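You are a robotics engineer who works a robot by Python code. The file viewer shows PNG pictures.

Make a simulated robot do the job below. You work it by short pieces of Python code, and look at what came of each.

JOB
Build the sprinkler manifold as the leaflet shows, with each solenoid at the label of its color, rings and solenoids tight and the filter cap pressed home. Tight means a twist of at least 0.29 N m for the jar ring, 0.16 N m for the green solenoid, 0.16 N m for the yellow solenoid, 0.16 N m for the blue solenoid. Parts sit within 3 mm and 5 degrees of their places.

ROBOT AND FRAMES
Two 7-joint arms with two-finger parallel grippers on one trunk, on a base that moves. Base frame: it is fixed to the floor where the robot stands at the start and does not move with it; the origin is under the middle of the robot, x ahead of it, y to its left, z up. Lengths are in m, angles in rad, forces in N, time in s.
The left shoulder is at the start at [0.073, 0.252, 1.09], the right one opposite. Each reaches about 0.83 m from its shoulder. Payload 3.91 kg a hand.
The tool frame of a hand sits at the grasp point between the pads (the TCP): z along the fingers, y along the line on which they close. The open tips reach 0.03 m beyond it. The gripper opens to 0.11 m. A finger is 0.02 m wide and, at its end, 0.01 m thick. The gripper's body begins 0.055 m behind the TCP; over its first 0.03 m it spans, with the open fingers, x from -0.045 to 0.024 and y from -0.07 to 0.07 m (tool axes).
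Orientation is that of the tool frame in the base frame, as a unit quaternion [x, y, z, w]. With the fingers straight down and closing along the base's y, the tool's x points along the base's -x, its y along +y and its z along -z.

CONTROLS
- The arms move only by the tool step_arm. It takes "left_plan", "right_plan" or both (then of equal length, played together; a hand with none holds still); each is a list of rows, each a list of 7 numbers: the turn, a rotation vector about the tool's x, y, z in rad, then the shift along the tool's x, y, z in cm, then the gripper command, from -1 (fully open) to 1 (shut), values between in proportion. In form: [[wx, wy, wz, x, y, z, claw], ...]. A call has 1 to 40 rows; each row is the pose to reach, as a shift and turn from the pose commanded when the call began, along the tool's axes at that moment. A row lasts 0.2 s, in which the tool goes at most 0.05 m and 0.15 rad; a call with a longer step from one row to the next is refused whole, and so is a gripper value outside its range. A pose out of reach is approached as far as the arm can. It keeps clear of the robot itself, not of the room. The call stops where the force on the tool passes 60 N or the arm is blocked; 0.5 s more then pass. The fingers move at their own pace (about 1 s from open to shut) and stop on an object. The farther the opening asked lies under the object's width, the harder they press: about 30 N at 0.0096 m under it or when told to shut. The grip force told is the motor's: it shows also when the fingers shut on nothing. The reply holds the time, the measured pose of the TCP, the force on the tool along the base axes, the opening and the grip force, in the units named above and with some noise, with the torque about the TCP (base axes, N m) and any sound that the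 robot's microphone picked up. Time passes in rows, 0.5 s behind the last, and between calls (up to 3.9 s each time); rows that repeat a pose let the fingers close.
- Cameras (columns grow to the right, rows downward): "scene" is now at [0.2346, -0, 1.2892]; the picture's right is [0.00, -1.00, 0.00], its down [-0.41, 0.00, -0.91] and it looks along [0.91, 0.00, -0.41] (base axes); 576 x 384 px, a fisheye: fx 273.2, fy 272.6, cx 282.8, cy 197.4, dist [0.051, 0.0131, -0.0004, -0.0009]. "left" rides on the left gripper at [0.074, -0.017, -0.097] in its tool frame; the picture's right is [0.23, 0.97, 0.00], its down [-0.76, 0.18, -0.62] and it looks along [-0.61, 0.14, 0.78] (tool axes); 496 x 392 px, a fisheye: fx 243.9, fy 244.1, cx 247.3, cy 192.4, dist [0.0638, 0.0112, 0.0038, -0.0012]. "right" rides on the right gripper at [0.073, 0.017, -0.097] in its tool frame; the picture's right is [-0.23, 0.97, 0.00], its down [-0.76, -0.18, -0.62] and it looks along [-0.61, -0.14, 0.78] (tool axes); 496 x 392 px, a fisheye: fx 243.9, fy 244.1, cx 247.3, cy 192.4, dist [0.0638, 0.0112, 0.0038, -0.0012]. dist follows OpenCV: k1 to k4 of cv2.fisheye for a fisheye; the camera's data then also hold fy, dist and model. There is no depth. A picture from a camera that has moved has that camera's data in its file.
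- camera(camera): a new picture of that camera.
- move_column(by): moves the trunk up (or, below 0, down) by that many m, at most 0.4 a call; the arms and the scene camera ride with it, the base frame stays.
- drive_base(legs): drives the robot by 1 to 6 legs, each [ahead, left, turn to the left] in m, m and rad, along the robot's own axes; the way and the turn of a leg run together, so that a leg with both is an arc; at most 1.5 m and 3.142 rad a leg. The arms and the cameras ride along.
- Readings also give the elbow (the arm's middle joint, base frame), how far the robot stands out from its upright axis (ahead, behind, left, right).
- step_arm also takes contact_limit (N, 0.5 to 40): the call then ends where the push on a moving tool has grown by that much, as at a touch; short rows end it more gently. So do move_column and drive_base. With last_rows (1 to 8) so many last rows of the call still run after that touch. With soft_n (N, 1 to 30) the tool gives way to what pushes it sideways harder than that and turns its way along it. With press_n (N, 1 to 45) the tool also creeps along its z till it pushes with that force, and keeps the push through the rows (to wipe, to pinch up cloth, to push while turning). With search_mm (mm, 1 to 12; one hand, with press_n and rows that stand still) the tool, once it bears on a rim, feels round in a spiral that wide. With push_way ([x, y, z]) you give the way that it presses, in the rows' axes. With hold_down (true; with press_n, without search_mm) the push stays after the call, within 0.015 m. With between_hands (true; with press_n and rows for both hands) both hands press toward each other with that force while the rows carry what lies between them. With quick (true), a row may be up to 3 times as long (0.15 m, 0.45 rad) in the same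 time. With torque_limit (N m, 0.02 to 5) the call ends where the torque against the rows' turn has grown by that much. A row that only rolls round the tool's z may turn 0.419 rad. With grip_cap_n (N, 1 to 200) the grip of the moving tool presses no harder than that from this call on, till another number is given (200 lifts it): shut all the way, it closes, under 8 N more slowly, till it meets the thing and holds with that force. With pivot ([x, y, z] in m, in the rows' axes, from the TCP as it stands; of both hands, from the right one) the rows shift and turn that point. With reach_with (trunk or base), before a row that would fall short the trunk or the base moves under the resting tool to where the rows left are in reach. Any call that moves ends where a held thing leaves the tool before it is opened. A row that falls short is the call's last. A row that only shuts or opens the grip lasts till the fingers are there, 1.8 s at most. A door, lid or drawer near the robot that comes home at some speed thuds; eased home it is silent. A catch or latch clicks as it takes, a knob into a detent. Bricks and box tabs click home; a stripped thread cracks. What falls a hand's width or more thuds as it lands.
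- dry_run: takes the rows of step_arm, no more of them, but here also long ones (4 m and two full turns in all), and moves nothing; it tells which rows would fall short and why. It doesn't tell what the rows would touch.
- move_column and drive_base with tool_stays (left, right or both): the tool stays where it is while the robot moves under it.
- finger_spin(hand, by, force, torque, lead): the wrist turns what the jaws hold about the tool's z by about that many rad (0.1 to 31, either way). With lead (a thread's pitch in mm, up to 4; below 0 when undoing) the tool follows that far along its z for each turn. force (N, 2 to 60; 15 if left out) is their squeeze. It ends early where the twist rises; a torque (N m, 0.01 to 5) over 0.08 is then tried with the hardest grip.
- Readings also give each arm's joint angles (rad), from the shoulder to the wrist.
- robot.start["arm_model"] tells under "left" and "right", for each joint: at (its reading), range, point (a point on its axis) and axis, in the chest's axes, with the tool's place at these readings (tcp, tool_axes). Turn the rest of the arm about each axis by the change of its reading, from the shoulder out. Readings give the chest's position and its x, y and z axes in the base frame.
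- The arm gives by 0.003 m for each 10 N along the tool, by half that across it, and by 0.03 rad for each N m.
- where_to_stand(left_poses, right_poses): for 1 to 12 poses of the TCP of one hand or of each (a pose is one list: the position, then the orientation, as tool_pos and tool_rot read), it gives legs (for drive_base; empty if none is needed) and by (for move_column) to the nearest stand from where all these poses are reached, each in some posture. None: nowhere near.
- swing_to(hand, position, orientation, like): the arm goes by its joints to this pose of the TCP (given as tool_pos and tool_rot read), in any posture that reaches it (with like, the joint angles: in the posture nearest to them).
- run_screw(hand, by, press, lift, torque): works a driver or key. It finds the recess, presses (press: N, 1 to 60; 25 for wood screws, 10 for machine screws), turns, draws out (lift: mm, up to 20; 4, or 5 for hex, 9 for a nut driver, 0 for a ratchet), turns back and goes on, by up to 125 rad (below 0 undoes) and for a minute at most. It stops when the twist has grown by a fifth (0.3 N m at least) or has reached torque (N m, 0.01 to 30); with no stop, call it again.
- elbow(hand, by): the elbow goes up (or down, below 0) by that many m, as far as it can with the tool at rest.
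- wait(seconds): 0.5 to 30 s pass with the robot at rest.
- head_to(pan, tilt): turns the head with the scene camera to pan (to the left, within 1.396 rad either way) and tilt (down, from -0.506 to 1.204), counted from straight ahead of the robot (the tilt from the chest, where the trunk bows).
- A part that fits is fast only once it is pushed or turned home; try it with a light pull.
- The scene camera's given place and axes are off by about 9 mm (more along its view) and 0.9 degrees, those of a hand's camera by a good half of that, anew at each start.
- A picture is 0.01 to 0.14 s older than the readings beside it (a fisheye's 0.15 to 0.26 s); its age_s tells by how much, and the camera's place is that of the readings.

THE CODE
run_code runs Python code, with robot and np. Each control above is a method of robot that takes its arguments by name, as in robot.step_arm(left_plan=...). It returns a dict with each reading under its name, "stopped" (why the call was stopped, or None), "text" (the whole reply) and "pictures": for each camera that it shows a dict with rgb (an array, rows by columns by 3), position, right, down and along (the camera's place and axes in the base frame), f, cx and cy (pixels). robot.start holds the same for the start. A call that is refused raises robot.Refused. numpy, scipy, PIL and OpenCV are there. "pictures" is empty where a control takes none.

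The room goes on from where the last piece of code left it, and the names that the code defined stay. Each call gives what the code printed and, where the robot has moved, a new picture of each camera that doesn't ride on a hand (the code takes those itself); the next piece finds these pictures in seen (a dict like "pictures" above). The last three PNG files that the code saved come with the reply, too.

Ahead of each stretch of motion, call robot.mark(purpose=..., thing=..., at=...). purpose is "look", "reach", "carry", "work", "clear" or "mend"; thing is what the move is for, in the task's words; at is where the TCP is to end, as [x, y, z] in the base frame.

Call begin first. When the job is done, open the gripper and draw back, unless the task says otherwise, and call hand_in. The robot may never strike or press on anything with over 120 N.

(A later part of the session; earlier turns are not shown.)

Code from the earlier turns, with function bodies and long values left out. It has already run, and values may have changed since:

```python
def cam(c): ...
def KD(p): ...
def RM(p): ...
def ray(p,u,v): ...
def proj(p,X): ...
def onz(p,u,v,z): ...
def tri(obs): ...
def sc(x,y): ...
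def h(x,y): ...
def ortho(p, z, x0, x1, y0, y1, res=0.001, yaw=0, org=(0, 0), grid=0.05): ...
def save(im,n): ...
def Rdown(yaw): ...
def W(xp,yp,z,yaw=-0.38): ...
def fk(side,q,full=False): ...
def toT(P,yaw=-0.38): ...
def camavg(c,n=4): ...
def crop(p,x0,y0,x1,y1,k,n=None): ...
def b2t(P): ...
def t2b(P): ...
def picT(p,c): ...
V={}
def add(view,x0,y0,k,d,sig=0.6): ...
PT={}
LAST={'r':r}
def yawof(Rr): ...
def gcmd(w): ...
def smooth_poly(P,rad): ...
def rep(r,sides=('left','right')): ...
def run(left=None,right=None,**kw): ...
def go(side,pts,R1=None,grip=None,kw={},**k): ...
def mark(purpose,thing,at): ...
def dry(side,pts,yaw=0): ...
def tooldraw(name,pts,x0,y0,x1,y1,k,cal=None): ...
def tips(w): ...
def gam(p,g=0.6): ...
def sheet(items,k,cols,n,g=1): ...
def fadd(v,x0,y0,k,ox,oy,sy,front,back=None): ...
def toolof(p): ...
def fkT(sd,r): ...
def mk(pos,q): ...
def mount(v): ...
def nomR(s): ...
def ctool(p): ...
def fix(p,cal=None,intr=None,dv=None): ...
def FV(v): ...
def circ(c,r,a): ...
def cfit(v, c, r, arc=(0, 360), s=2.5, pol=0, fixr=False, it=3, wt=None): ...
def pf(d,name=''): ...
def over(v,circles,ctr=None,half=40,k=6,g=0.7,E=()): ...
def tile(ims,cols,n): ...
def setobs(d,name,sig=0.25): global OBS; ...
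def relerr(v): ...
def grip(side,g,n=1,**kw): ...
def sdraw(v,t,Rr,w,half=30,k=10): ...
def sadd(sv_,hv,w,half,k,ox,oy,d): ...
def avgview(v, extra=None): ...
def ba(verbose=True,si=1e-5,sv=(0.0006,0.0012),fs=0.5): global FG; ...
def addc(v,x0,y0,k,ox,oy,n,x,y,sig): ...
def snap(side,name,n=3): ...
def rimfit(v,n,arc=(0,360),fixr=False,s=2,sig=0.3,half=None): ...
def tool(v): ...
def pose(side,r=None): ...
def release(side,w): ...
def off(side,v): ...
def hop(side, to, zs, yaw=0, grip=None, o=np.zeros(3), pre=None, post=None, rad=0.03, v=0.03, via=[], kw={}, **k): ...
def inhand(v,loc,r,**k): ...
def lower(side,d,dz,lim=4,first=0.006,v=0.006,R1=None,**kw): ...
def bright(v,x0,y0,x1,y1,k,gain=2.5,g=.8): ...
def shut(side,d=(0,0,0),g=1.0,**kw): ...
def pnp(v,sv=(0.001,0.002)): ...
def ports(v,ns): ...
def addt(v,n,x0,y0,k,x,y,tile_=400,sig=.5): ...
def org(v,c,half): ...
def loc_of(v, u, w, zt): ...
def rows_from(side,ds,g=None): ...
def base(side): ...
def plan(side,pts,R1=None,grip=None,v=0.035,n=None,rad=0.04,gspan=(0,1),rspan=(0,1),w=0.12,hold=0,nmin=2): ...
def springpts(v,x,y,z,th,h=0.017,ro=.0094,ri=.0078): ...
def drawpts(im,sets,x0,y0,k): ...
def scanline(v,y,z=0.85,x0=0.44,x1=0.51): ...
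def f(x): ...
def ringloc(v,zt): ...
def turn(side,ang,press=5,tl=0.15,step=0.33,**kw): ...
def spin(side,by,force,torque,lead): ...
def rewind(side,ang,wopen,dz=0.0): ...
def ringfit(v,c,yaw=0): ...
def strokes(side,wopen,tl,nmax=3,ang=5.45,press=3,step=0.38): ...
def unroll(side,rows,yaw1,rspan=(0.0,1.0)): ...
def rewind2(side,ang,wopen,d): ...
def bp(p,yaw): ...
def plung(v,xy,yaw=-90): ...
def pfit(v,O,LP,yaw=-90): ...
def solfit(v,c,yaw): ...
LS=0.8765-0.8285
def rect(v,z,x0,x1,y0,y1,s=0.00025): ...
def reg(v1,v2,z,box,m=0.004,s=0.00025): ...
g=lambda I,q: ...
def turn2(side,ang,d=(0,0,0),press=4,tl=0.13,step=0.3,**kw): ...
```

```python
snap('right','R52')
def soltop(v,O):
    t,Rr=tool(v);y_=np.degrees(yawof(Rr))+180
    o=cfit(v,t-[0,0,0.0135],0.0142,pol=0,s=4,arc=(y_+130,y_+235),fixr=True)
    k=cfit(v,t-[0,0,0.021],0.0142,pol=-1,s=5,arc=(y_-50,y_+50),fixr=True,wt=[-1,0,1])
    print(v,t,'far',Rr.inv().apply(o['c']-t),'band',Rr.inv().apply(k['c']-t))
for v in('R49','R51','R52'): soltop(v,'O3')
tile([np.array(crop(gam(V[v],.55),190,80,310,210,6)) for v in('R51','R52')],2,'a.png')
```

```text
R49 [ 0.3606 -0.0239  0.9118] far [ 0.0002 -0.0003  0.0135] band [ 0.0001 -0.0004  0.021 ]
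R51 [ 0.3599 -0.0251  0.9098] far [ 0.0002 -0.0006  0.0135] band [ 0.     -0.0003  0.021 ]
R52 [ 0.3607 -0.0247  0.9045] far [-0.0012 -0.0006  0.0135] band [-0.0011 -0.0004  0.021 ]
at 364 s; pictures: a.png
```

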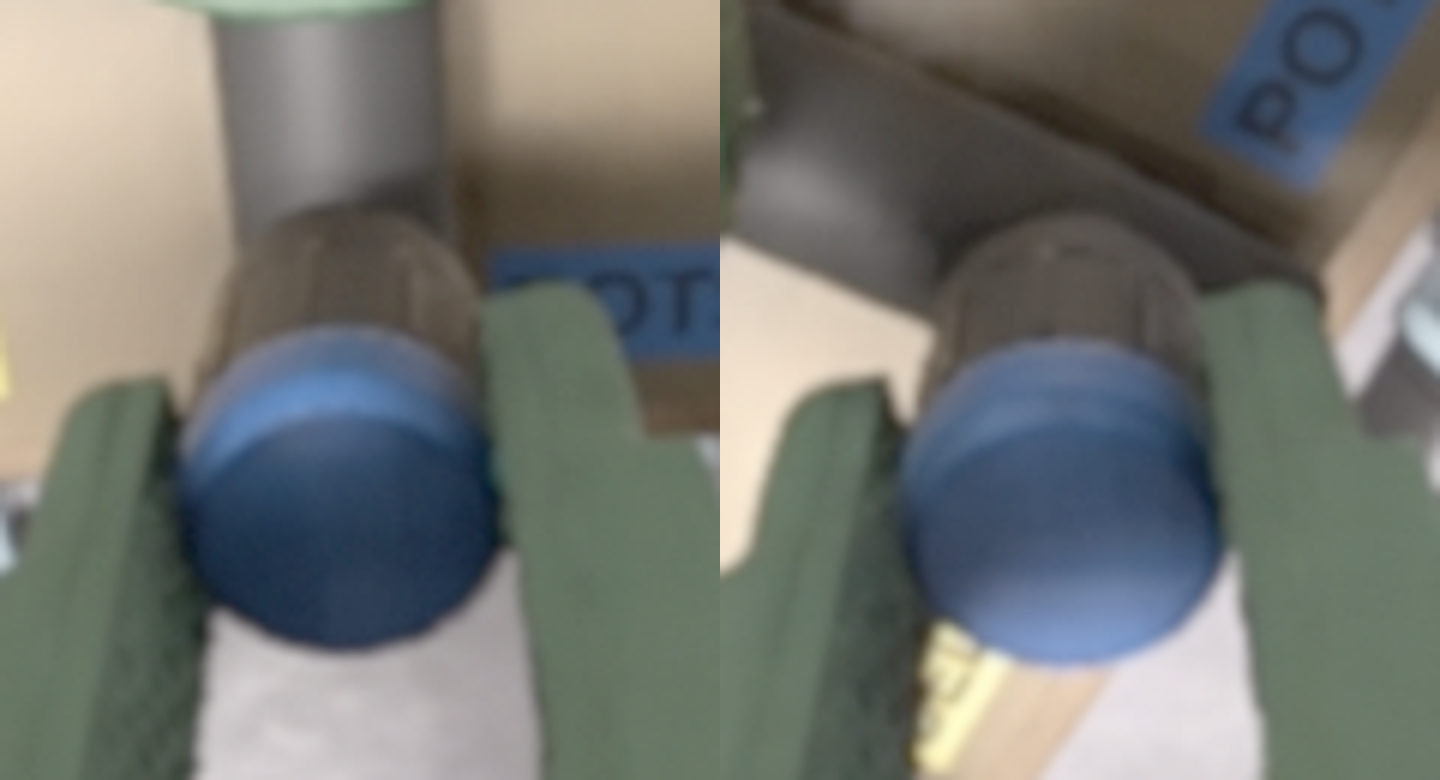

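```python
r=rewind2('right',5.3,0.037,np.array([0.0,0.0,0.0012]))
r=turn2('right',5.3,press=3,tl=.12,step=.22)
```

```text
right p [ 0.3608 -0.0246  0.9047] yaw 1.203 tilt [0. 0.] F [-0.6  0.2  1.1] T [-0.04 -0.01  0.07] w 0.0268 gf 29.7 q [1.993, 0.326, -1.548, 2.112, -1.642, 1.607, -2.562]
   {'stopped': None, 't': 368.2, "right joints allow a turn about the tool's z of": [5.585, -0.349]} {}
right p [ 0.3601 -0.025   0.9037] yaw 2.184 tilt [0.0005 0.0019] F [ 0.4 -1.1  1.9] T [-0.04  0.04  0.03] w 0.0268 gf 30.0 q [1.726, 0.29, -1.304, 2.112, -1.785, 1.874, 2.7]
   {'stopped': None, 't': 373.8, "right joints allow a turn about the tool's z of": [0.349, -5.76]} {}
at 374 s; pictures: scene
```

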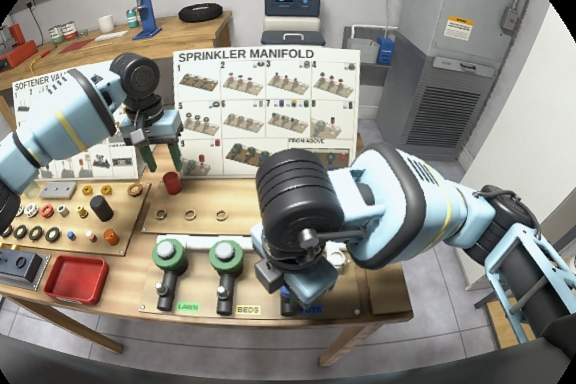

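```python
print([l for l in LAST['r']['text'].split('\n') if 'sound' in l.lower() or 'heard' in l.lower()])
snap('right','R53')
soltop('R53','O3')
for v in('R50','R51','R52','R53'):
    dd,sc=reg('R28',v,0.8285,(0.339,0.356,-0.086,-0.040),s=0.0001,m=0.003)
    ax=np.array([0.3607,-0.0244])+dd
    t,Rr=tool(v);y_=np.degrees(yawof(Rr))+180
    o=cfit(v,t-[0,0,0.0135],0.0142,pol=0,s=4,arc=(y_+130,y_+235),fixr=True)
    C=FV(v)['position'];dr=o['c']-C;s=((ax-C[:2])@dr[:2])/(dr[:2]@dr[:2]);P_=C+s*dr
    print(v,dd,'%.2f'%sc,'z of edge',P_, 'tool z',t[2])
tile([np.array(crop(gam(V[v],.55),190,80,310,210,6)) for v in('R52','R53')],2,'a.png')
snap('scene','S13');crop(gam(V['S13'],.7),200,250,340,330,9,'b.png')
```

```text
[]
R53 [ 0.3603 -0.0239  0.903 ] far [-0.0008 -0.0006  0.0135] band [-0.0006 -0.0005  0.021 ]
R50 [-0.0002 -0.0016] 0.95 z of edge [ 0.3608 -0.0263  0.8995] tool z 0.9116019798720333
R51 [0.     0.0003] 0.65 z of edge [ 0.3607 -0.0245  0.8971] tool z 0.9098477266350604
R52 [-0.003   0.0003] 0.45 z of edge [ 0.3605 -0.023   0.8905] tool z 0.9045279951749721
R53 [-0.0022  0.0002] 0.72 z of edge [ 0.3606 -0.0234  0.8904] tool z 0.9029528317408078
at 374 s; pictures: a.png, b.png
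```

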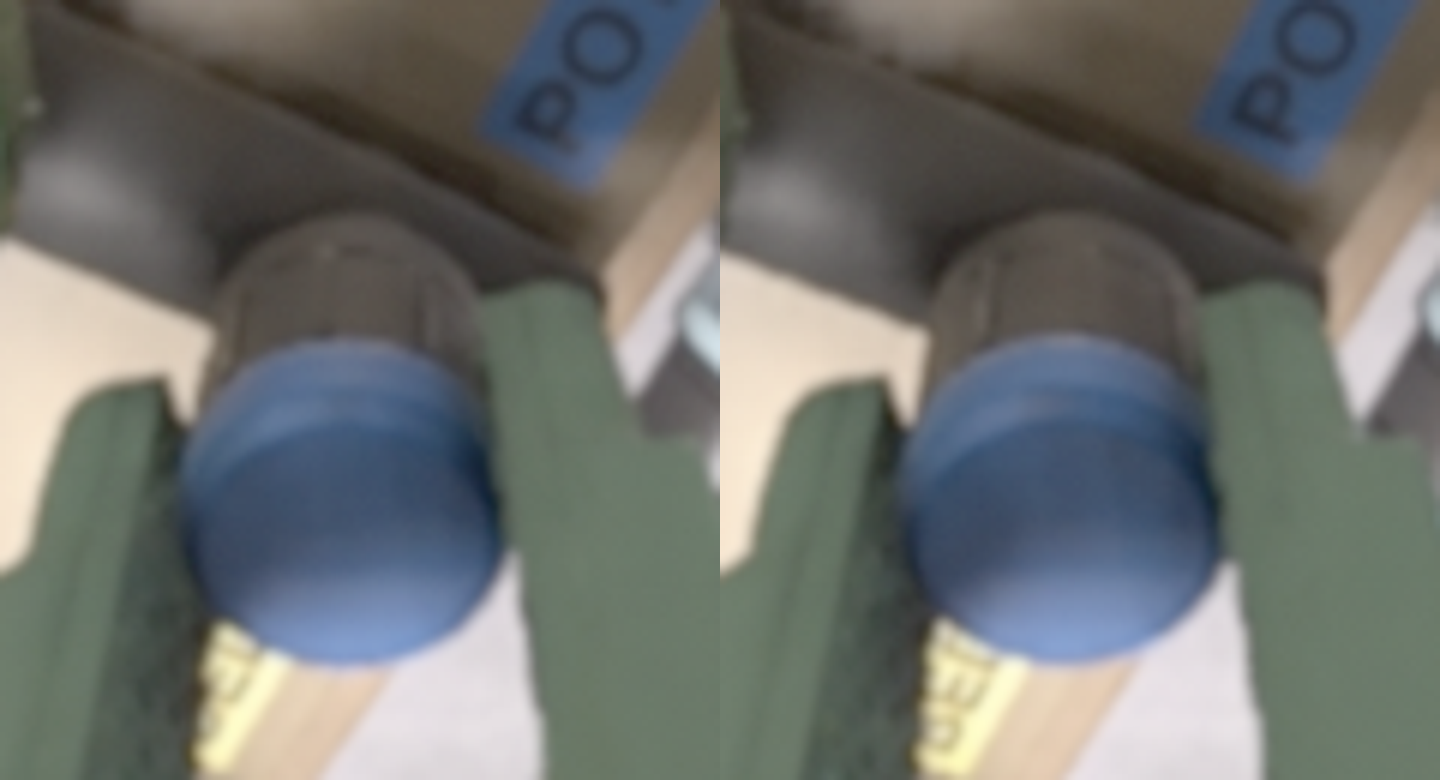

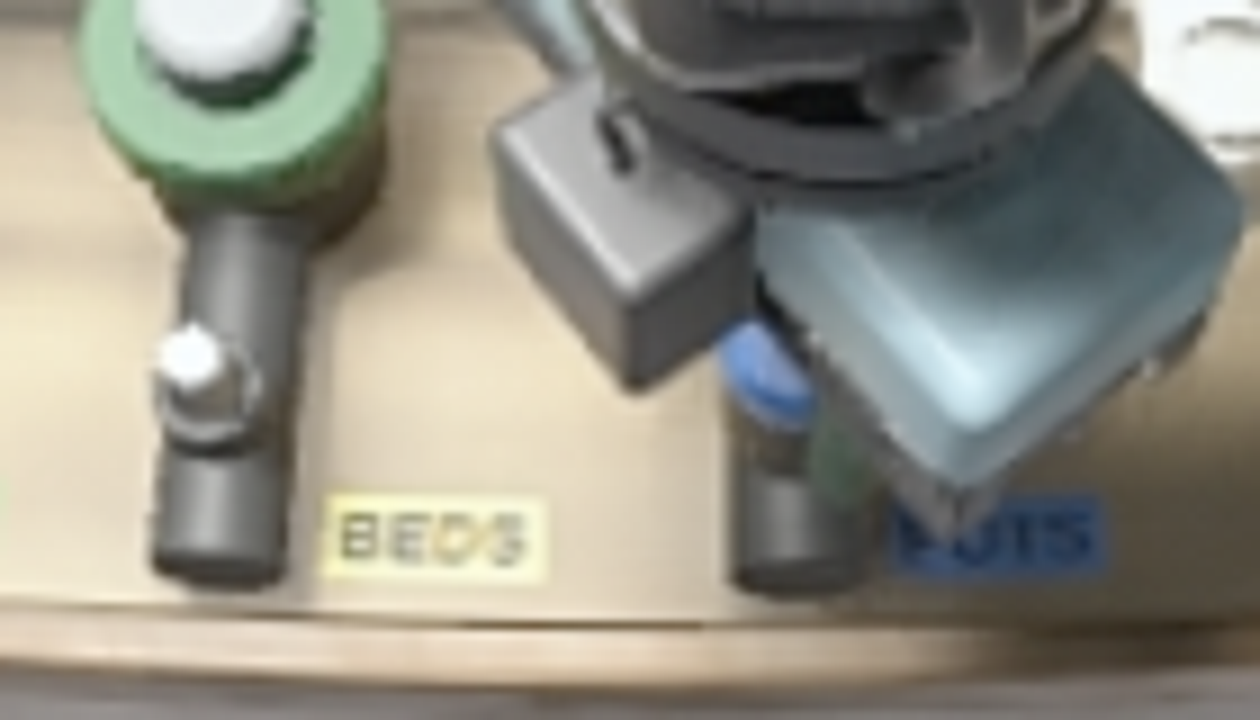

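```python
r=rewind2('right',5.3,0.037,np.array([0.0,0.0,0.0012]))
r=turn2('right',5.3,press=3,tl=.12,step=.22)
```

```text
right p [ 0.3611 -0.0234  0.9032] yaw 1.205 tilt [0.0014 0.0015] F [-0.7 -0.1 -0.1] T [ 0.01 -0.02  0.01] w 0.027 gf 30.3 q [2.033, 0.326, -1.571, 2.114, -1.618, 1.58, -2.56]
   {'stopped': None, 't': 378.2, "right joints allow a turn about the tool's z of": [5.585, -0.349]} {}
right p [ 0.3603 -0.0242  0.9049] yaw -0.306 tilt [ 0.0022 -0.0039] F [-0.6  0.6  0.8] T [ 0.02 -0.   -0.12] w 0.0268 gf 29.9 q [1.983, 0.325, -1.524, 2.114, -1.644, 1.635, -1.052]
   {'stopped': 'stopped in row 9 (right hand): the torque grew by the amount asked; the commanded pose is now the measured one', 't': 380.5, "right joints allow a turn about the tool's z of": [4.014, -1.92], 'stopped in row 9 (right hand)': 'the torque grew by the amount asked; the commanded pose is now the measured one'} {}
at 381 s; pictures: scene
```

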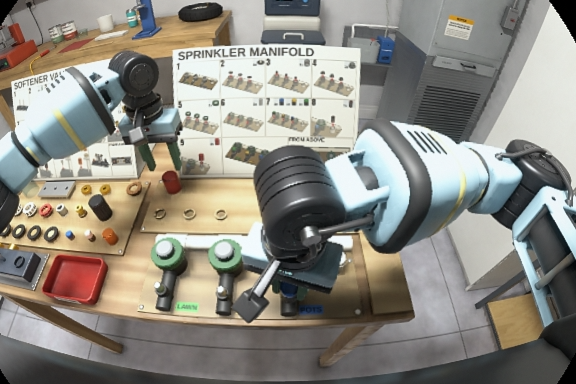

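```python
r=turn2('right',0.3,press=0,tl=.38,step=.05)
r=robot.wait(seconds=0.5);LAST['r']=r;rep(r,['right'])
```

```text
right p [ 0.3602 -0.0242  0.9049] yaw -0.587 tilt [-0.0002 -0.002 ] F [ 0.7 -0.1 -0.4] T [ 0.01 -0.05  0.3 ] w 0.0268 gf 30.0 q [1.972, 0.323, -1.515, 2.114, -1.648, 1.646, -0.771]
   {'stopped': None, 't': 383.7, "right joints allow a turn about the tool's z of": [3.84, -2.094]} {}
right p [ 0.3603 -0.0243  0.9049] yaw -0.592 tilt [ 0.0017 -0.0041] F [0.7 0.6 0.7] T [ 0.01 -0.    0.3 ] w 0.0268 gf 29.5 q [1.972, 0.323, -1.515, 2.114, -1.648, 1.646, -0.77]
   {'stopped': None, 't': 384.2} {'left_mean force': [0.05, 0.14, -0.08], 'right_mean force': [0.2, -0.27, 0.25]}
at 384 s; pictures: scene
```

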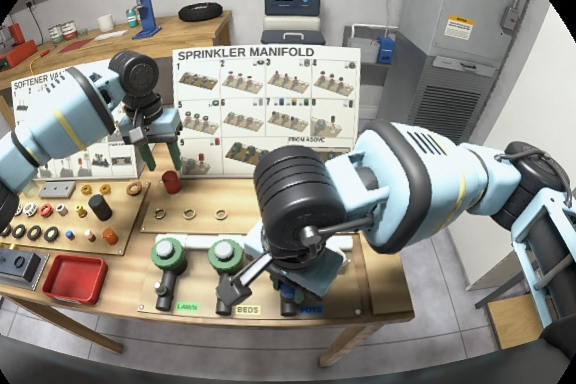

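```python
am=robot.start['arm_model']['right'];print([j['range'] for j in am['joints']] if 'joints' in am else am)
mark('reach','yellow solenoid',[0.494,-0.2127,0.877])
r=hop('right',[0.494,-0.2127,0.912],0.942,0.3,gcmd(0.042),pre=gcmd(0.040),v=.037,rad=.02,rspan=(.12,.9))
snap('right','R54');t=ctool(V['R54'])[0];print(t)
y_=np.degrees(0.3)+180
a=cfit('R54',[0.494,-0.2127,0.8635],0.0117,pol=0,s=2.5,arc=(y_-110,y_+110),fixr=True);pf(a,'flat')
o=cfit('R54',[0.494,-0.2127,0.8615],0.0142,pol=0,s=2.5,arc=(y_+80,y_+280),fixr=True);pf(o,'outer')
tile([over('R54',[(a['c'],a['r']),(o['c'],o['r']),(o['c']*[1,1,0]+[0,0,.8285],0.014),(np.array([0.5345,-0.2081,0.8665]),0.0095)],half=70,k=7,g=.7,E=[a['E'],o['E']])],1,'a.png')
snap('scene','S14');crop(gam(V['S14'],.8),130,190,420,330,5,'b.png')
```

```text
{'at': [2.59129, 0.72693, -1.11771, 2.05809, -0.81297, 2.00975, -1.54409], 'range': [[-1.15192, 2.96706], [-0.40143, 2.56563], [-2.56563, 2.56563], [0.03491, 2.51327], [-2.86234, 2.86234], [-2.00713, 2.00713], [-3.00197, 3.00197]], 'point': [[0.02, -0.182, 0.0], [0.02, -0.252, 0.0], [0.059, -0.3183, 0.0636], [0.1482, -0.453, 0.2341], [0.1345, -0.3722, 0.2962], [0.085, -0.1832, 0.3701], [0.1129, -0.1832, 0.3227]], 'axis': [[0.0, -1.0, 0.0], [0.8524, 0.0, -0.5229], [0.3908, -0.6645, 0.6369], [-0.9185, -0.3271, 0.2222], [-0.2366, 0.9048, 0.354], [-0.8615, -0.0269, -0.5071], [0.5073, 0.0, -0.8618]], 'slides': [False, False, False, False, False, False, False], 'tcp': [0.1814, -0.1832, 0.2064], 'tool_axes': [[-0.8618, -0.0002, -0.5073], [-0.0002, 1.0, -0.0001], [0.5073, 0.0, -0.8618]]}
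right p [ 0.4939 -0.2163  0.9119] yaw 0.288 tilt [-0.0021  0.0056] F [-0.1 -0.2  0.5] T [-0.04  0.01 -0.03] w 0.042 gf 0.1 q [1.955, 0.806, -1.431, 1.894, -1.634, 1.641, -2.353]
   {'stopped': None, 't': 387.6, "right joints allow a turn about the tool's z of": [5.411, -0.524]} {}
[ 0.4941 -0.2153  0.9109]
flat R54 c [ 0.4937 -0.2136  0.8635] r 11.70 rms 0.27 n 25/44
outer R54 c [ 0.4942 -0.2137  0.8615] r 14.20 rms 0.31 n 25/40
at 388 s; pictures: scene, a.png, b.png
```

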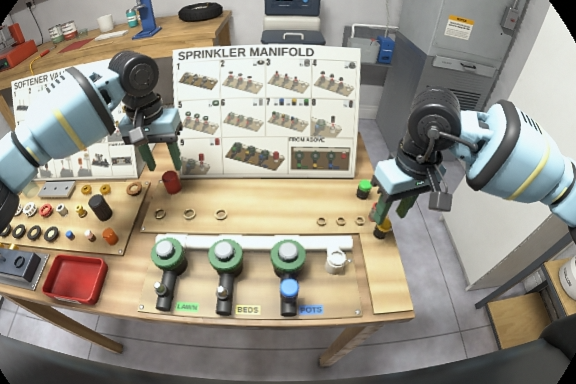

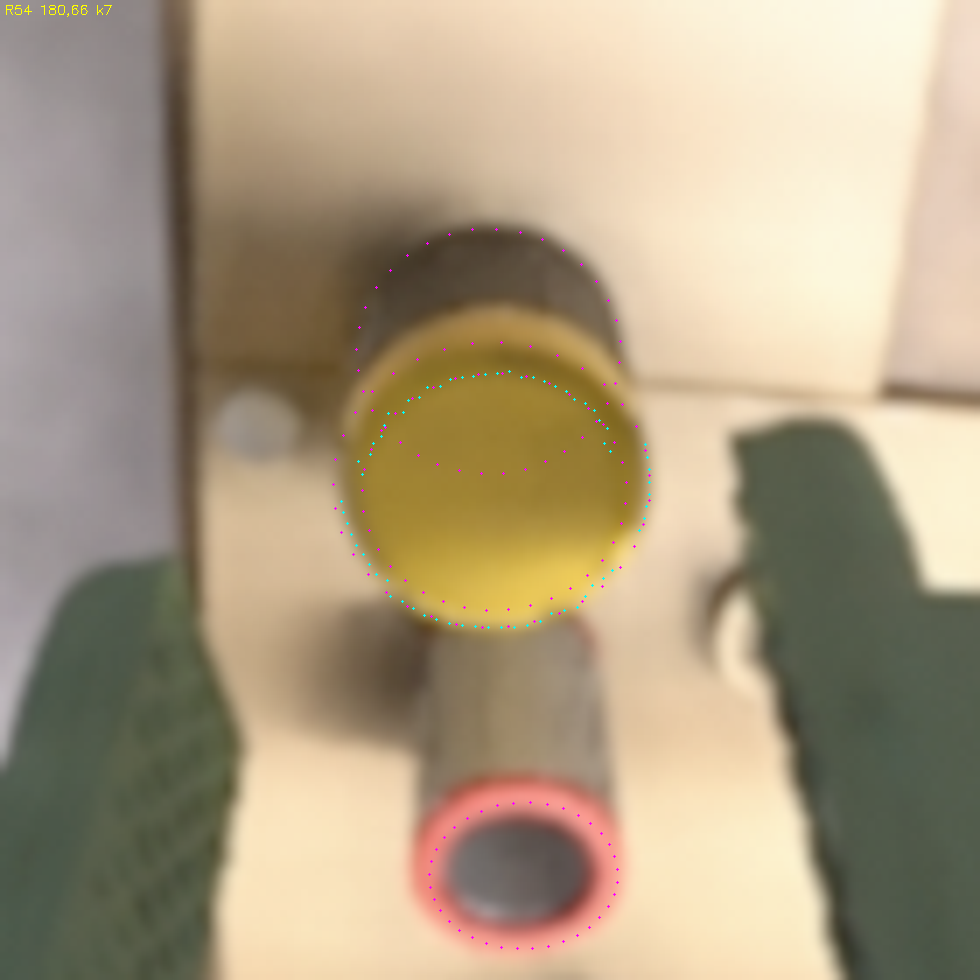

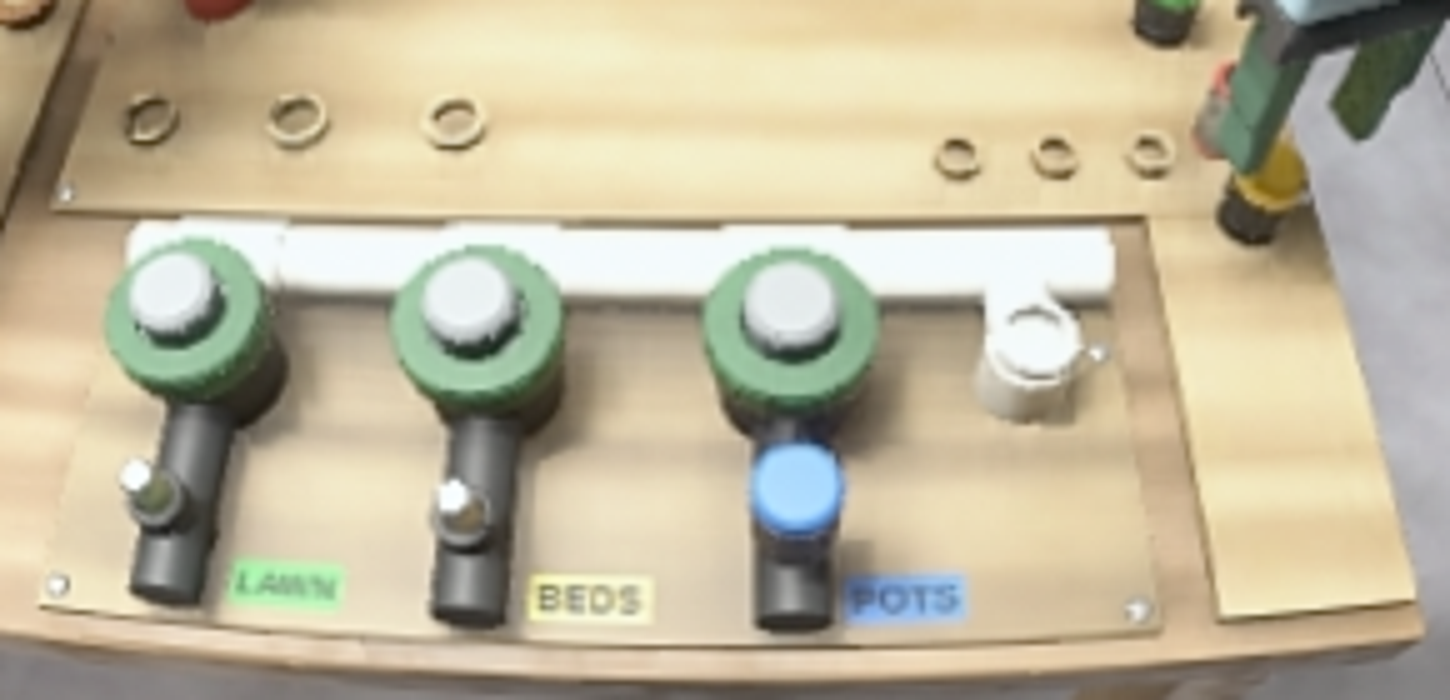

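```python
tg=np.array([0.4941,-0.2135,0.8760])-off('right','R54');print(tg)
r=go('right',[tg+[0,0,.024],tg],0.3,kw=dict(contact_limit=4),v=.012,rad=.005,rspan=(0,.4))
def solloc(v,c0,zt=0.8635):
    t,Rr=tool(v);y_=np.degrees(yawof(Rr))+180
    a=cfit(v,[c0[0],c0[1],zt],0.0117,pol=0,s=2.5,arc=(y_-100,y_+100),fixr=True);pf(a,'flat')
    o=cfit(v,[c0[0],c0[1],zt-0.002],0.0142,pol=0,s=2.5,arc=(y_+80,y_+280),fixr=True);pf(o,'outer')
    e=(a['c']+o['c'])/2-t;print('tool',t,'offset',e,'loc',Rr.inv().apply(e))
    tile([over(v,[(a['c'],a['r']),(o['c'],o['r']),(o['c']*[1,1,0]+[0,0,.8285],0.014)],half=65,k=7,g=.7,E=[a['E'],o['E']])],1,'a.png')
    return e*[1,1,0]
snap('right','R55');e=solloc('R55',(0.494,-0.2136))
```

```text
[ 0.4939 -0.2145  0.877 ]
right p [ 0.4935 -0.2129  0.8762] yaw 0.308 tilt [-0.0011 -0.0026] F [ 1.2 -0.9 -0.3] T [ 0.04  0.02 -0.01] w 0.042 gf 0.1 q [1.911, 0.796, -1.484, 1.883, -1.693, 1.578, -2.367]
   {'stopped': None, 't': 389.4, "right joints allow a turn about the tool's z of": [5.411, -0.524]} {}
flat R55 c [ 0.4937 -0.2135  0.8635] r 11.70 rms 0.37 n 15/40
outer R55 c [ 0.4945 -0.212   0.8615] r 14.20 rms 0.64 n 20/40
tool [ 0.4938 -0.2123  0.8754] offset [ 0.0003 -0.0004 -0.0129] loc [-0.0002 -0.0005  0.0129]
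at 389 s; pictures: scene, a.png
```

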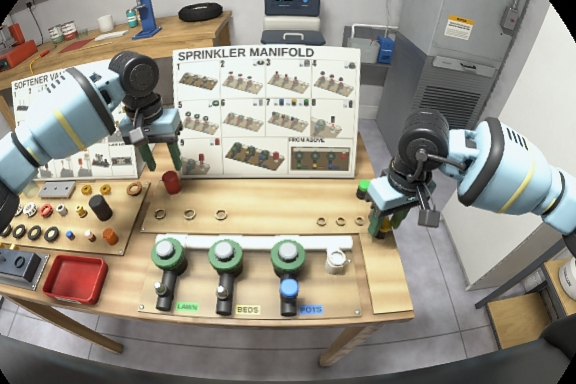

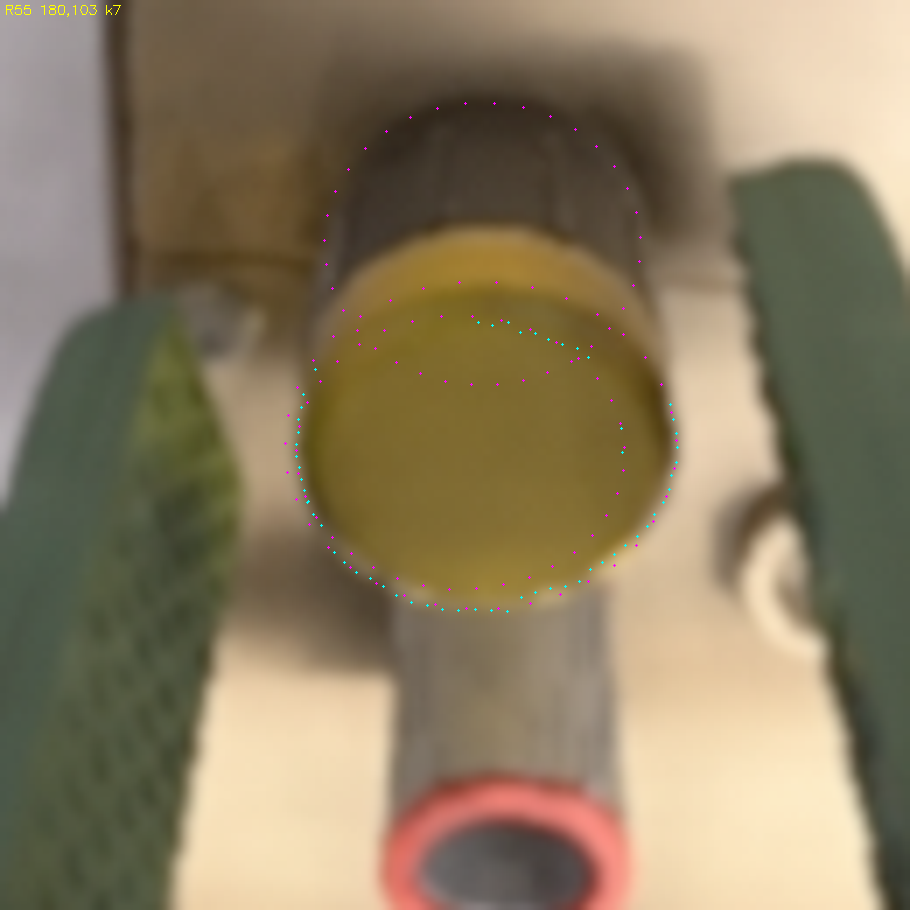

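```python
r=shut('right',grip_cap_n=200)
snap('right','R56');LS=ctool(V['R56'])[0][2]*.5+pose('right')[0][2]*.5-0.8285;print('LS',LS)
if 0.025<r['right_grip_width']<0.03:
    mark('carry','yellow solenoid',[0.3606,0.0806,0.905])
    r=hop('right',[0.3606,0.0806,0.942],0.955,1.35,v=.037,rad=.025,rspan=(.15,.9))
    snap('right','R57');t=ctool(V['R57'])[0];print(t)
    tile([over('R57',[(PT['O2'],0.0097),(PT['O2'],0.0073),(t-[0,0,LS],0.014),(t-[0,0,0.0135],0.0142),(PT['O1']*[1,1,0]+[0,0,.881],0.0047),(PT['O1'],0.0097)],ctr=PT['O2']+[0,0.02,0.0],half=95,k=6,g=.55)],1,'a.png')
```

```text
right p [ 0.4934 -0.213   0.8762] yaw 0.308 tilt [-0.0011 -0.0026] F [0.2 0.4 0.4] T [-0.04  0.01 -0.01] w 0.0266 gf 30.4 q [1.911, 0.796, -1.484, 1.883, -1.695, 1.578, -2.367]
   {'stopped': None, 't': 390.2, "right joints allow a turn about the tool's z of": [5.411, -0.524]} {'left_mean force': [0.24, 0.26, -0.05], 'right_mean force': [0.41, -0.03, 0.1]}
LS 0.047317491621003516
right p [0.3613 0.082  0.9409] yaw 1.343 tilt [ 0.0016 -0.0013] F [ 0.   0.2 -2.1] T [-0.01  0.    0.  ] w 0.0267 gf 29.9 q [2.061, -0.005, -1.471, 1.812, -1.573, 1.674, -2.672]
   {'stopped': None, 't': 393.8, "right joints allow a turn about the tool's z of": [5.585, -0.175]} {}
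[0.3616 0.0826 0.9403]
at 394 s; pictures: scene, a.png
```

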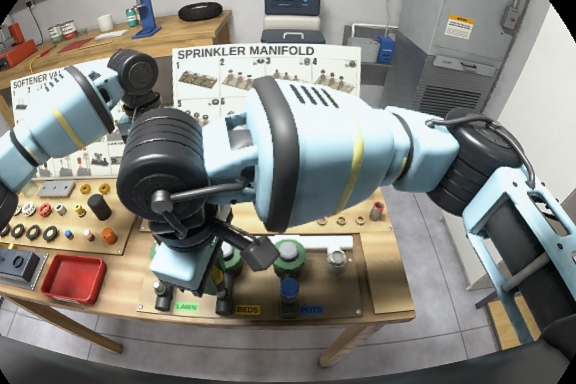

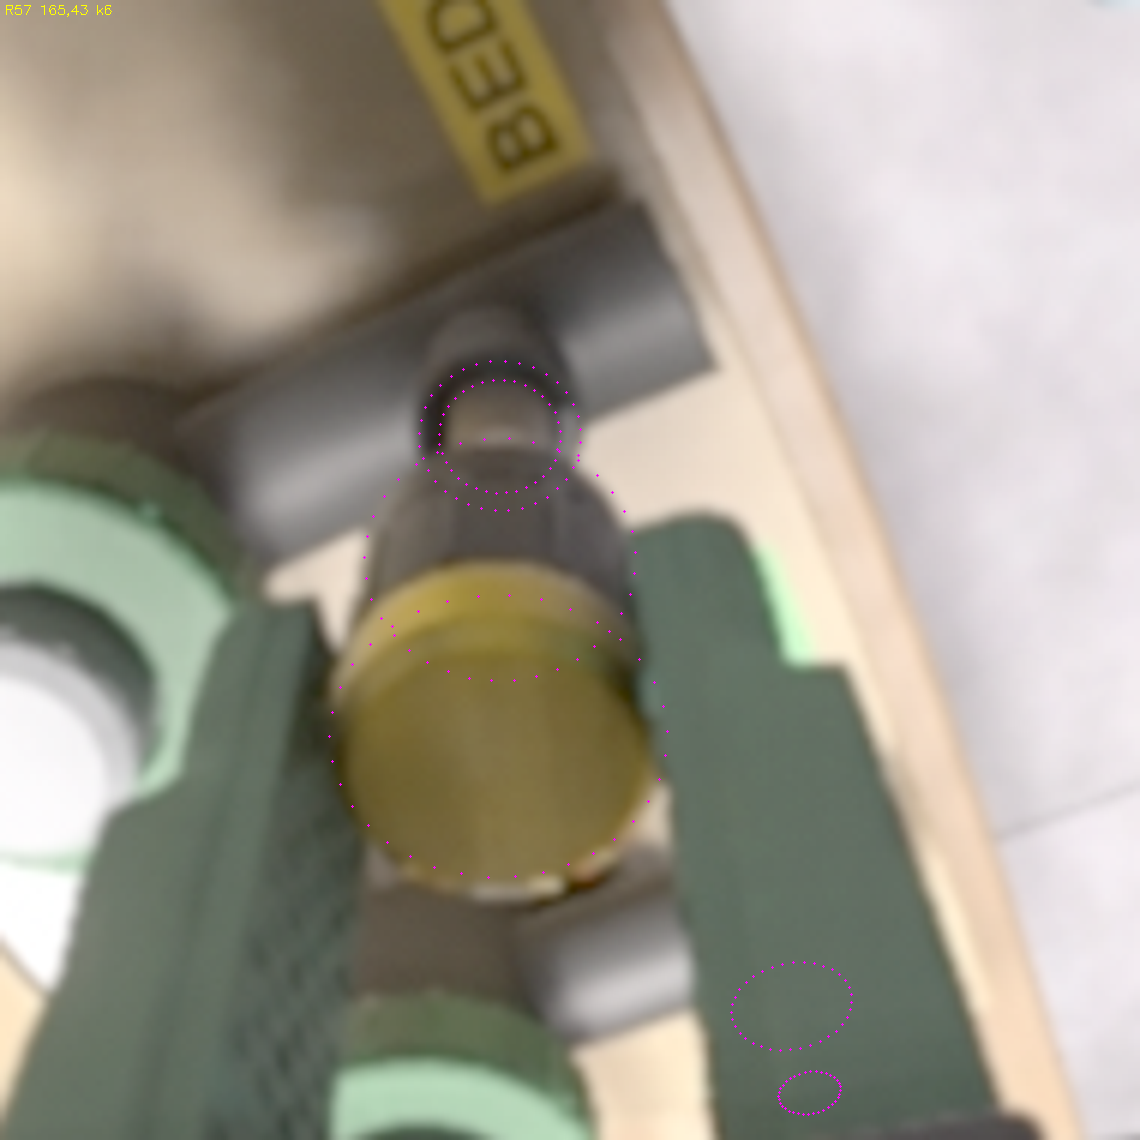

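```python
v='R57';t,Rr=tool(v);y_=np.degrees(yawof(Rr))+180
b=cfit(v,t-[0,0,LS]+Rr.apply([-.0012,0,0]),0.014,pol=1,s=2,arc=(y_-60,y_+60),fixr=True);pf(b,'base');print(Rr.inv().apply(b['c']-t))
r=lower('right',(-0.0012,-0.0029),0.040,lim=3,first=0.007,v=0.007)
p=pose('right')[0]; print('solenoid bottom',p[2]-LS)
snap('right','R58');t=ctool(V['R58'])[0];print(t)
print(reg('R57','R58',0.8285,(0.339,0.356,0.028,0.066),s=0.0001,m=0.002))
tile([over('R58',[(PT['O2'],0.0097),(t-[0,0,LS],0.014)],half=55,k=9,g=.5)],1,'a.png')
```

```text
base R57 c [0.3622 0.0831 0.893 ] r 14.00 rms 0.17 n 15/24
[-0.0006 -0.0003  0.0473]
right p [0.3605 0.0793 0.9106] yaw 1.343 tilt [0.0028 0.0003] F [ 0.3 -0.3  0.9] T [ 0.02 -0.   -0.01] w 0.0267 gf 29.8 q [2.016, 0.01, -1.52, 1.831, -1.628, 1.637, -2.67]
   {'stopped': "stopped in row 7 (right hand): the force on the tool changed by as much as was asked; the commanded pose now lies on the row's line, as far along as the tool got", 't': 396.0, "right joints allow a turn about the tool's z of": [5.76, -0.175], 'stopped in row 7 (right hand)': "the force on the tool changed by as much as was asked; the commanded pose now lies on the row's line, as far along as the tool got"} {}
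solenoid bottom 0.8632825083789964
[0.3606 0.0796 0.9108]
(array([0.0001, 0.0009]), 0.9745587706565857)
at 396 s; pictures: scene, a.png
```

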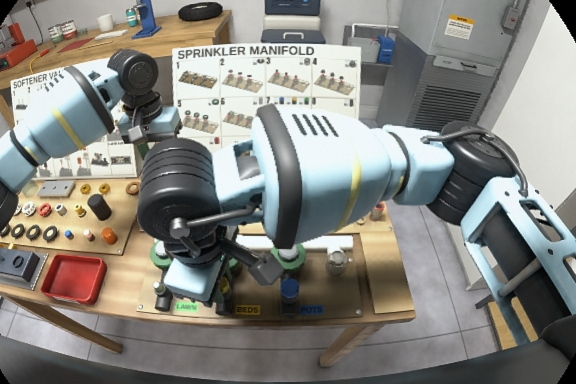

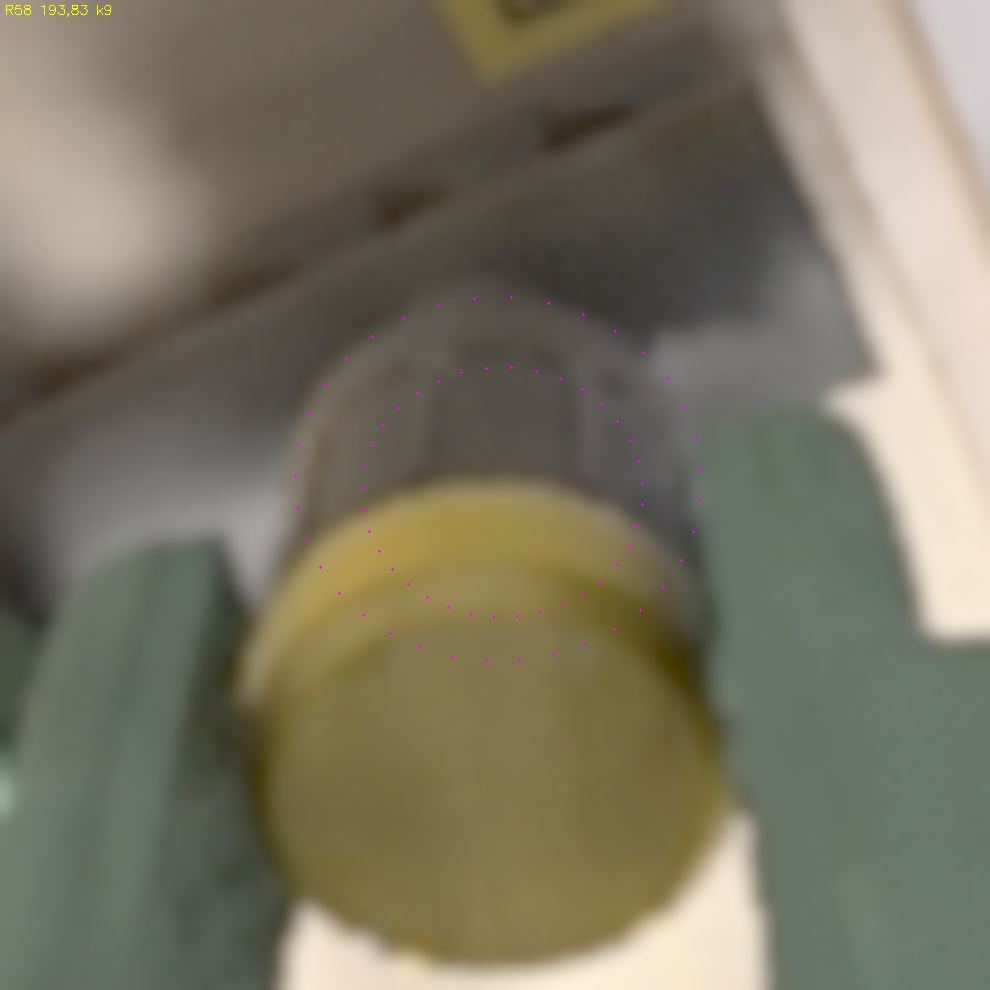

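```python
mark('work','yellow solenoid',[0.3606,0.0806,0.904])
r=turn2('right',5.45,d=(-0.0002,0.0008,0),press=4,tl=.14,step=.36,pivot=[-0.0006,-0.0003,0])
print('solenoid bottom',pose('right')[0][2]-LS)
```

```text
right p [0.3628 0.0797 0.9063] yaw 2.174 tilt [0.0005 0.0019] F [0.7 3.6 3.4] T [0.01 0.05 0.01] w 0.0267 gf 30.6 q [1.794, -0.021, -1.344, 1.826, -1.806, 1.859, 2.745]
   {'stopped': None, 't': 400.5, "right joints allow a turn about the tool's z of": [0.175, -5.76]} {}
solenoid bottom 0.8589825083789965
at 400 s; pictures: scene
```

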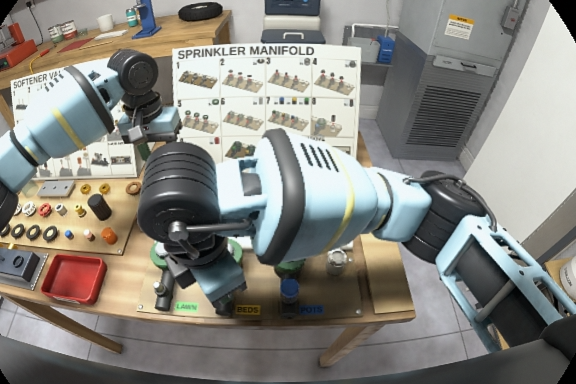

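```python
r=rewind2('right',5.5,0.037,np.array([-0.0005,0.0008,0.0010]))
r=turn2('right',5.5,press=3,tl=.14,step=.36)
if not r['stopped']:
    r=rewind2('right',5.5,0.037,np.array([0,0,0.0012]))
    r=turn2('right',5.5,press=3,tl=.14,step=.33)
```

```text
right p [0.3609 0.079  0.9055] yaw 1.401 tilt [ 0.0044 -0.0008] F [ 3.1 -0.2  0.4] T [ 0.03 -0.04  0.02] w 0.027 gf 29.6 q [2.037, 0.005, -1.555, 1.827, -1.618, 1.602, -2.721]
   {'stopped': None, 't': 405.1, "right joints allow a turn about the tool's z of": [5.76, -0.175]} {}
right p [0.3606 0.08   0.9051] yaw 2.177 tilt [ 0.0014 -0.0025] F [ 2.9 -1.   2.7] T [0.01 0.04 0.03] w 0.027 gf 30.1 q [1.848, -0.01, -1.398, 1.824, -1.763, 1.798, 2.754]
   {'stopped': None, 't': 409.4, "right joints allow a turn about the tool's z of": [0.175, -5.76]} {}
right p [0.3601 0.0801 0.9053] yaw 1.397 tilt [ 0.0072 -0.0005] F [ 2.9 -0.   1.1] T [-0.02 -0.03 -0.03] w 0.0268 gf 29.9 q [2.04, 0.007, -1.559, 1.831, -1.618, 1.599, -2.717]
   {'stopped': None, 't': 413.8, "right joints allow a turn about the tool's z of": [5.76, -0.175]} {}
right p [0.3612 0.0805 0.9037] yaw 2.177 tilt [ 0.0033 -0.003 ] F [ 2.  -0.1  2.8] T [0.01 0.12 0.04] w 0.0267 gf 29.8 q [1.852, -0.01, -1.401, 1.824, -1.763, 1.796, 2.759]
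   {'stopped': None, 't': 418.1, "right joints allow a turn about the tool's z of": [0.175, -5.76]} {}
at 418 s; pictures: scene
```

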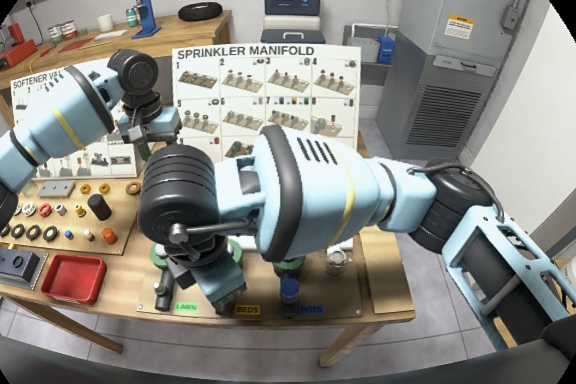

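```python
r=rewind2('right',5.5,0.037,np.array([0.0004,0,0.0012]))
r=turn2('right',5.5,press=3,tl=.12,step=.24)
```

```text
right p [0.36   0.0794 0.9041] yaw 1.395 tilt [0.004  0.0019] F [ 1.   0.6 -0.5] T [ 0.   -0.01  0.02] w 0.027 gf 30.2 q [2.035, 0.009, -1.562, 1.829, -1.62, 1.592, -2.719]
   {'stopped': None, 't': 422.5, "right joints allow a turn about the tool's z of": [5.76, -0.175]} {}
right p [0.3606 0.08   0.9041] yaw -1.480 tilt [0.001  0.0017] F [-0.2 -3.5  0.9] T [ 0.02 -0.02 -0.13] w 0.0269 gf 29.9 q [1.962, 0.005, -1.501, 1.824, -1.672, 1.665, 0.147]
   {'stopped': 'stopped in row 14 (right hand): the torque grew by the amount asked; the commanded pose is now the measured one', 't': 425.8, "right joints allow a turn about the tool's z of": [2.967, -3.142], 'stopped in row 14 (right hand)': 'the torque grew by the amount asked; the commanded pose is now the measured one'} {}
at 426 s; pictures: scene
```

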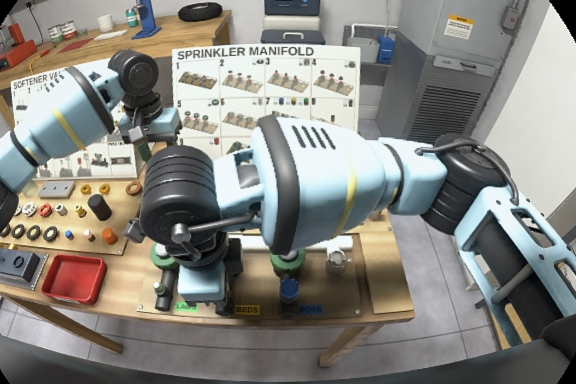

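```python
r=turn2('right',0.28,press=0,tl=.38,step=.05)
print('R O1');
for y in (1.3,0,-1.57,-3.0): dry('right',[[0.3605,0.1857,0.94],[0.3605,0.1857,0.90]],y)
```

```text
right p [0.3605 0.0805 0.904 ] yaw -1.745 tilt [0.0037 0.0048] F [ 2.4 -1.1  0. ] T [-0.05 -0.03  0.28] w 0.0271 gf 30.0 q [1.953, 0.005, -1.494, 1.827, -1.681, 1.674, 0.414]
   {'stopped': None, 't': 428.7, "right joints allow a turn about the tool's z of": [2.618, -3.316]} {}
R O1
right hand would fall short: row 1, 2 (row 1: the arm would meet the robot's body; short by 0.015 m and 0.419 rad; no clear posture reaches the last pose from here; it does with the base 0.071 m ahead and 0.071 to the left; it does with the tool turned by [0.175, 0.192, 0.0] rad about the base axes; with reach_with the robot looks for a place from which the rows are in reach)
right hand would fall short: row 1, 2 (row 1: the arm would meet the robot's body; short by 0.014 m and 0.227 rad; the last pose is in reach with the trunk moved by 0.05 m; with reach_with the robot looks for a place from which the rows are in reach)
right hand would fall short: row 1, 2 (row 1: the arm would meet the robot's body; short by 0.016 m and 0.017 rad; no clear posture reaches the last pose from here; it does with the base 0.071 m ahead and 0.071 to the left; it does with the tool turned by [0.244, 0.087, 0.0] rad about the base axes; with reach_with the robot looks for a place from which the rows are in reach)
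right hand would fall short: row 1, 2 (row 1: the arm would meet the robot's body; short by 0.015 m and 0.157 rad; the last pose is in reach with the trunk moved by 0.05 m; with reach_with the robot looks for a place from which the rows are in reach)
at 429 s; pictures: scene
```

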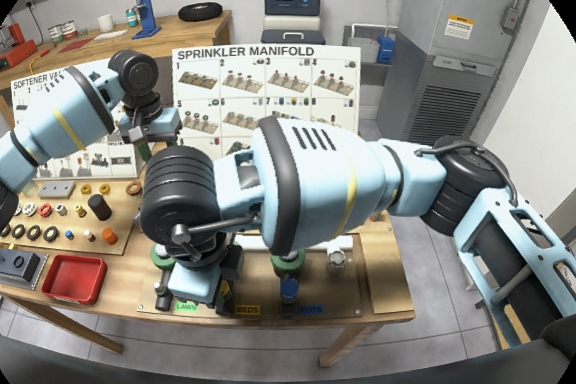

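```python
mark('reach','green solenoid',[0.5987,-0.196,0.876])
r=hop('right',[0.5987,-0.196,0.912],0.942,0.3,gcmd(0.042),pre=gcmd(0.040),v=.037,rad=.02,rspan=(.08,.95),w=.135)
snap('right','R59');e=solloc('R59',(0.5987,-0.196))
snap('scene','S15')
tile([np.array(crop(gam(V[v],.8),0,0,576,384,1)) for v in ('S0','S1','S2','S15')],2,'b.png')
```

```text
right p [ 0.5959 -0.1969  0.9108] yaw 0.294 tilt [-0.0061 -0.0066] F [0.9 0.5 0.5] T [0.   0.01 0.  ] w 0.042 gf 0.2 q [1.981, 0.56, -1.424, 1.407, -1.669, 1.655, -2.599]
   {'stopped': None, 't': 434.4, "right joints allow a turn about the tool's z of": [5.585, -0.349]} {}
flat R59 c [ 0.5993 -0.1962  0.8635] r 11.70 rms 0.29 n 10/41
outer R59 c [ 0.5997 -0.1963  0.8615] r 14.20 rms 0.16 n 40/40
tool [ 0.5968 -0.1977  0.9106] offset [ 0.0028  0.0014 -0.0481] loc [-0.0034  0.0007  0.0481]
at 434 s; pictures: scene, a.png, b.png
```

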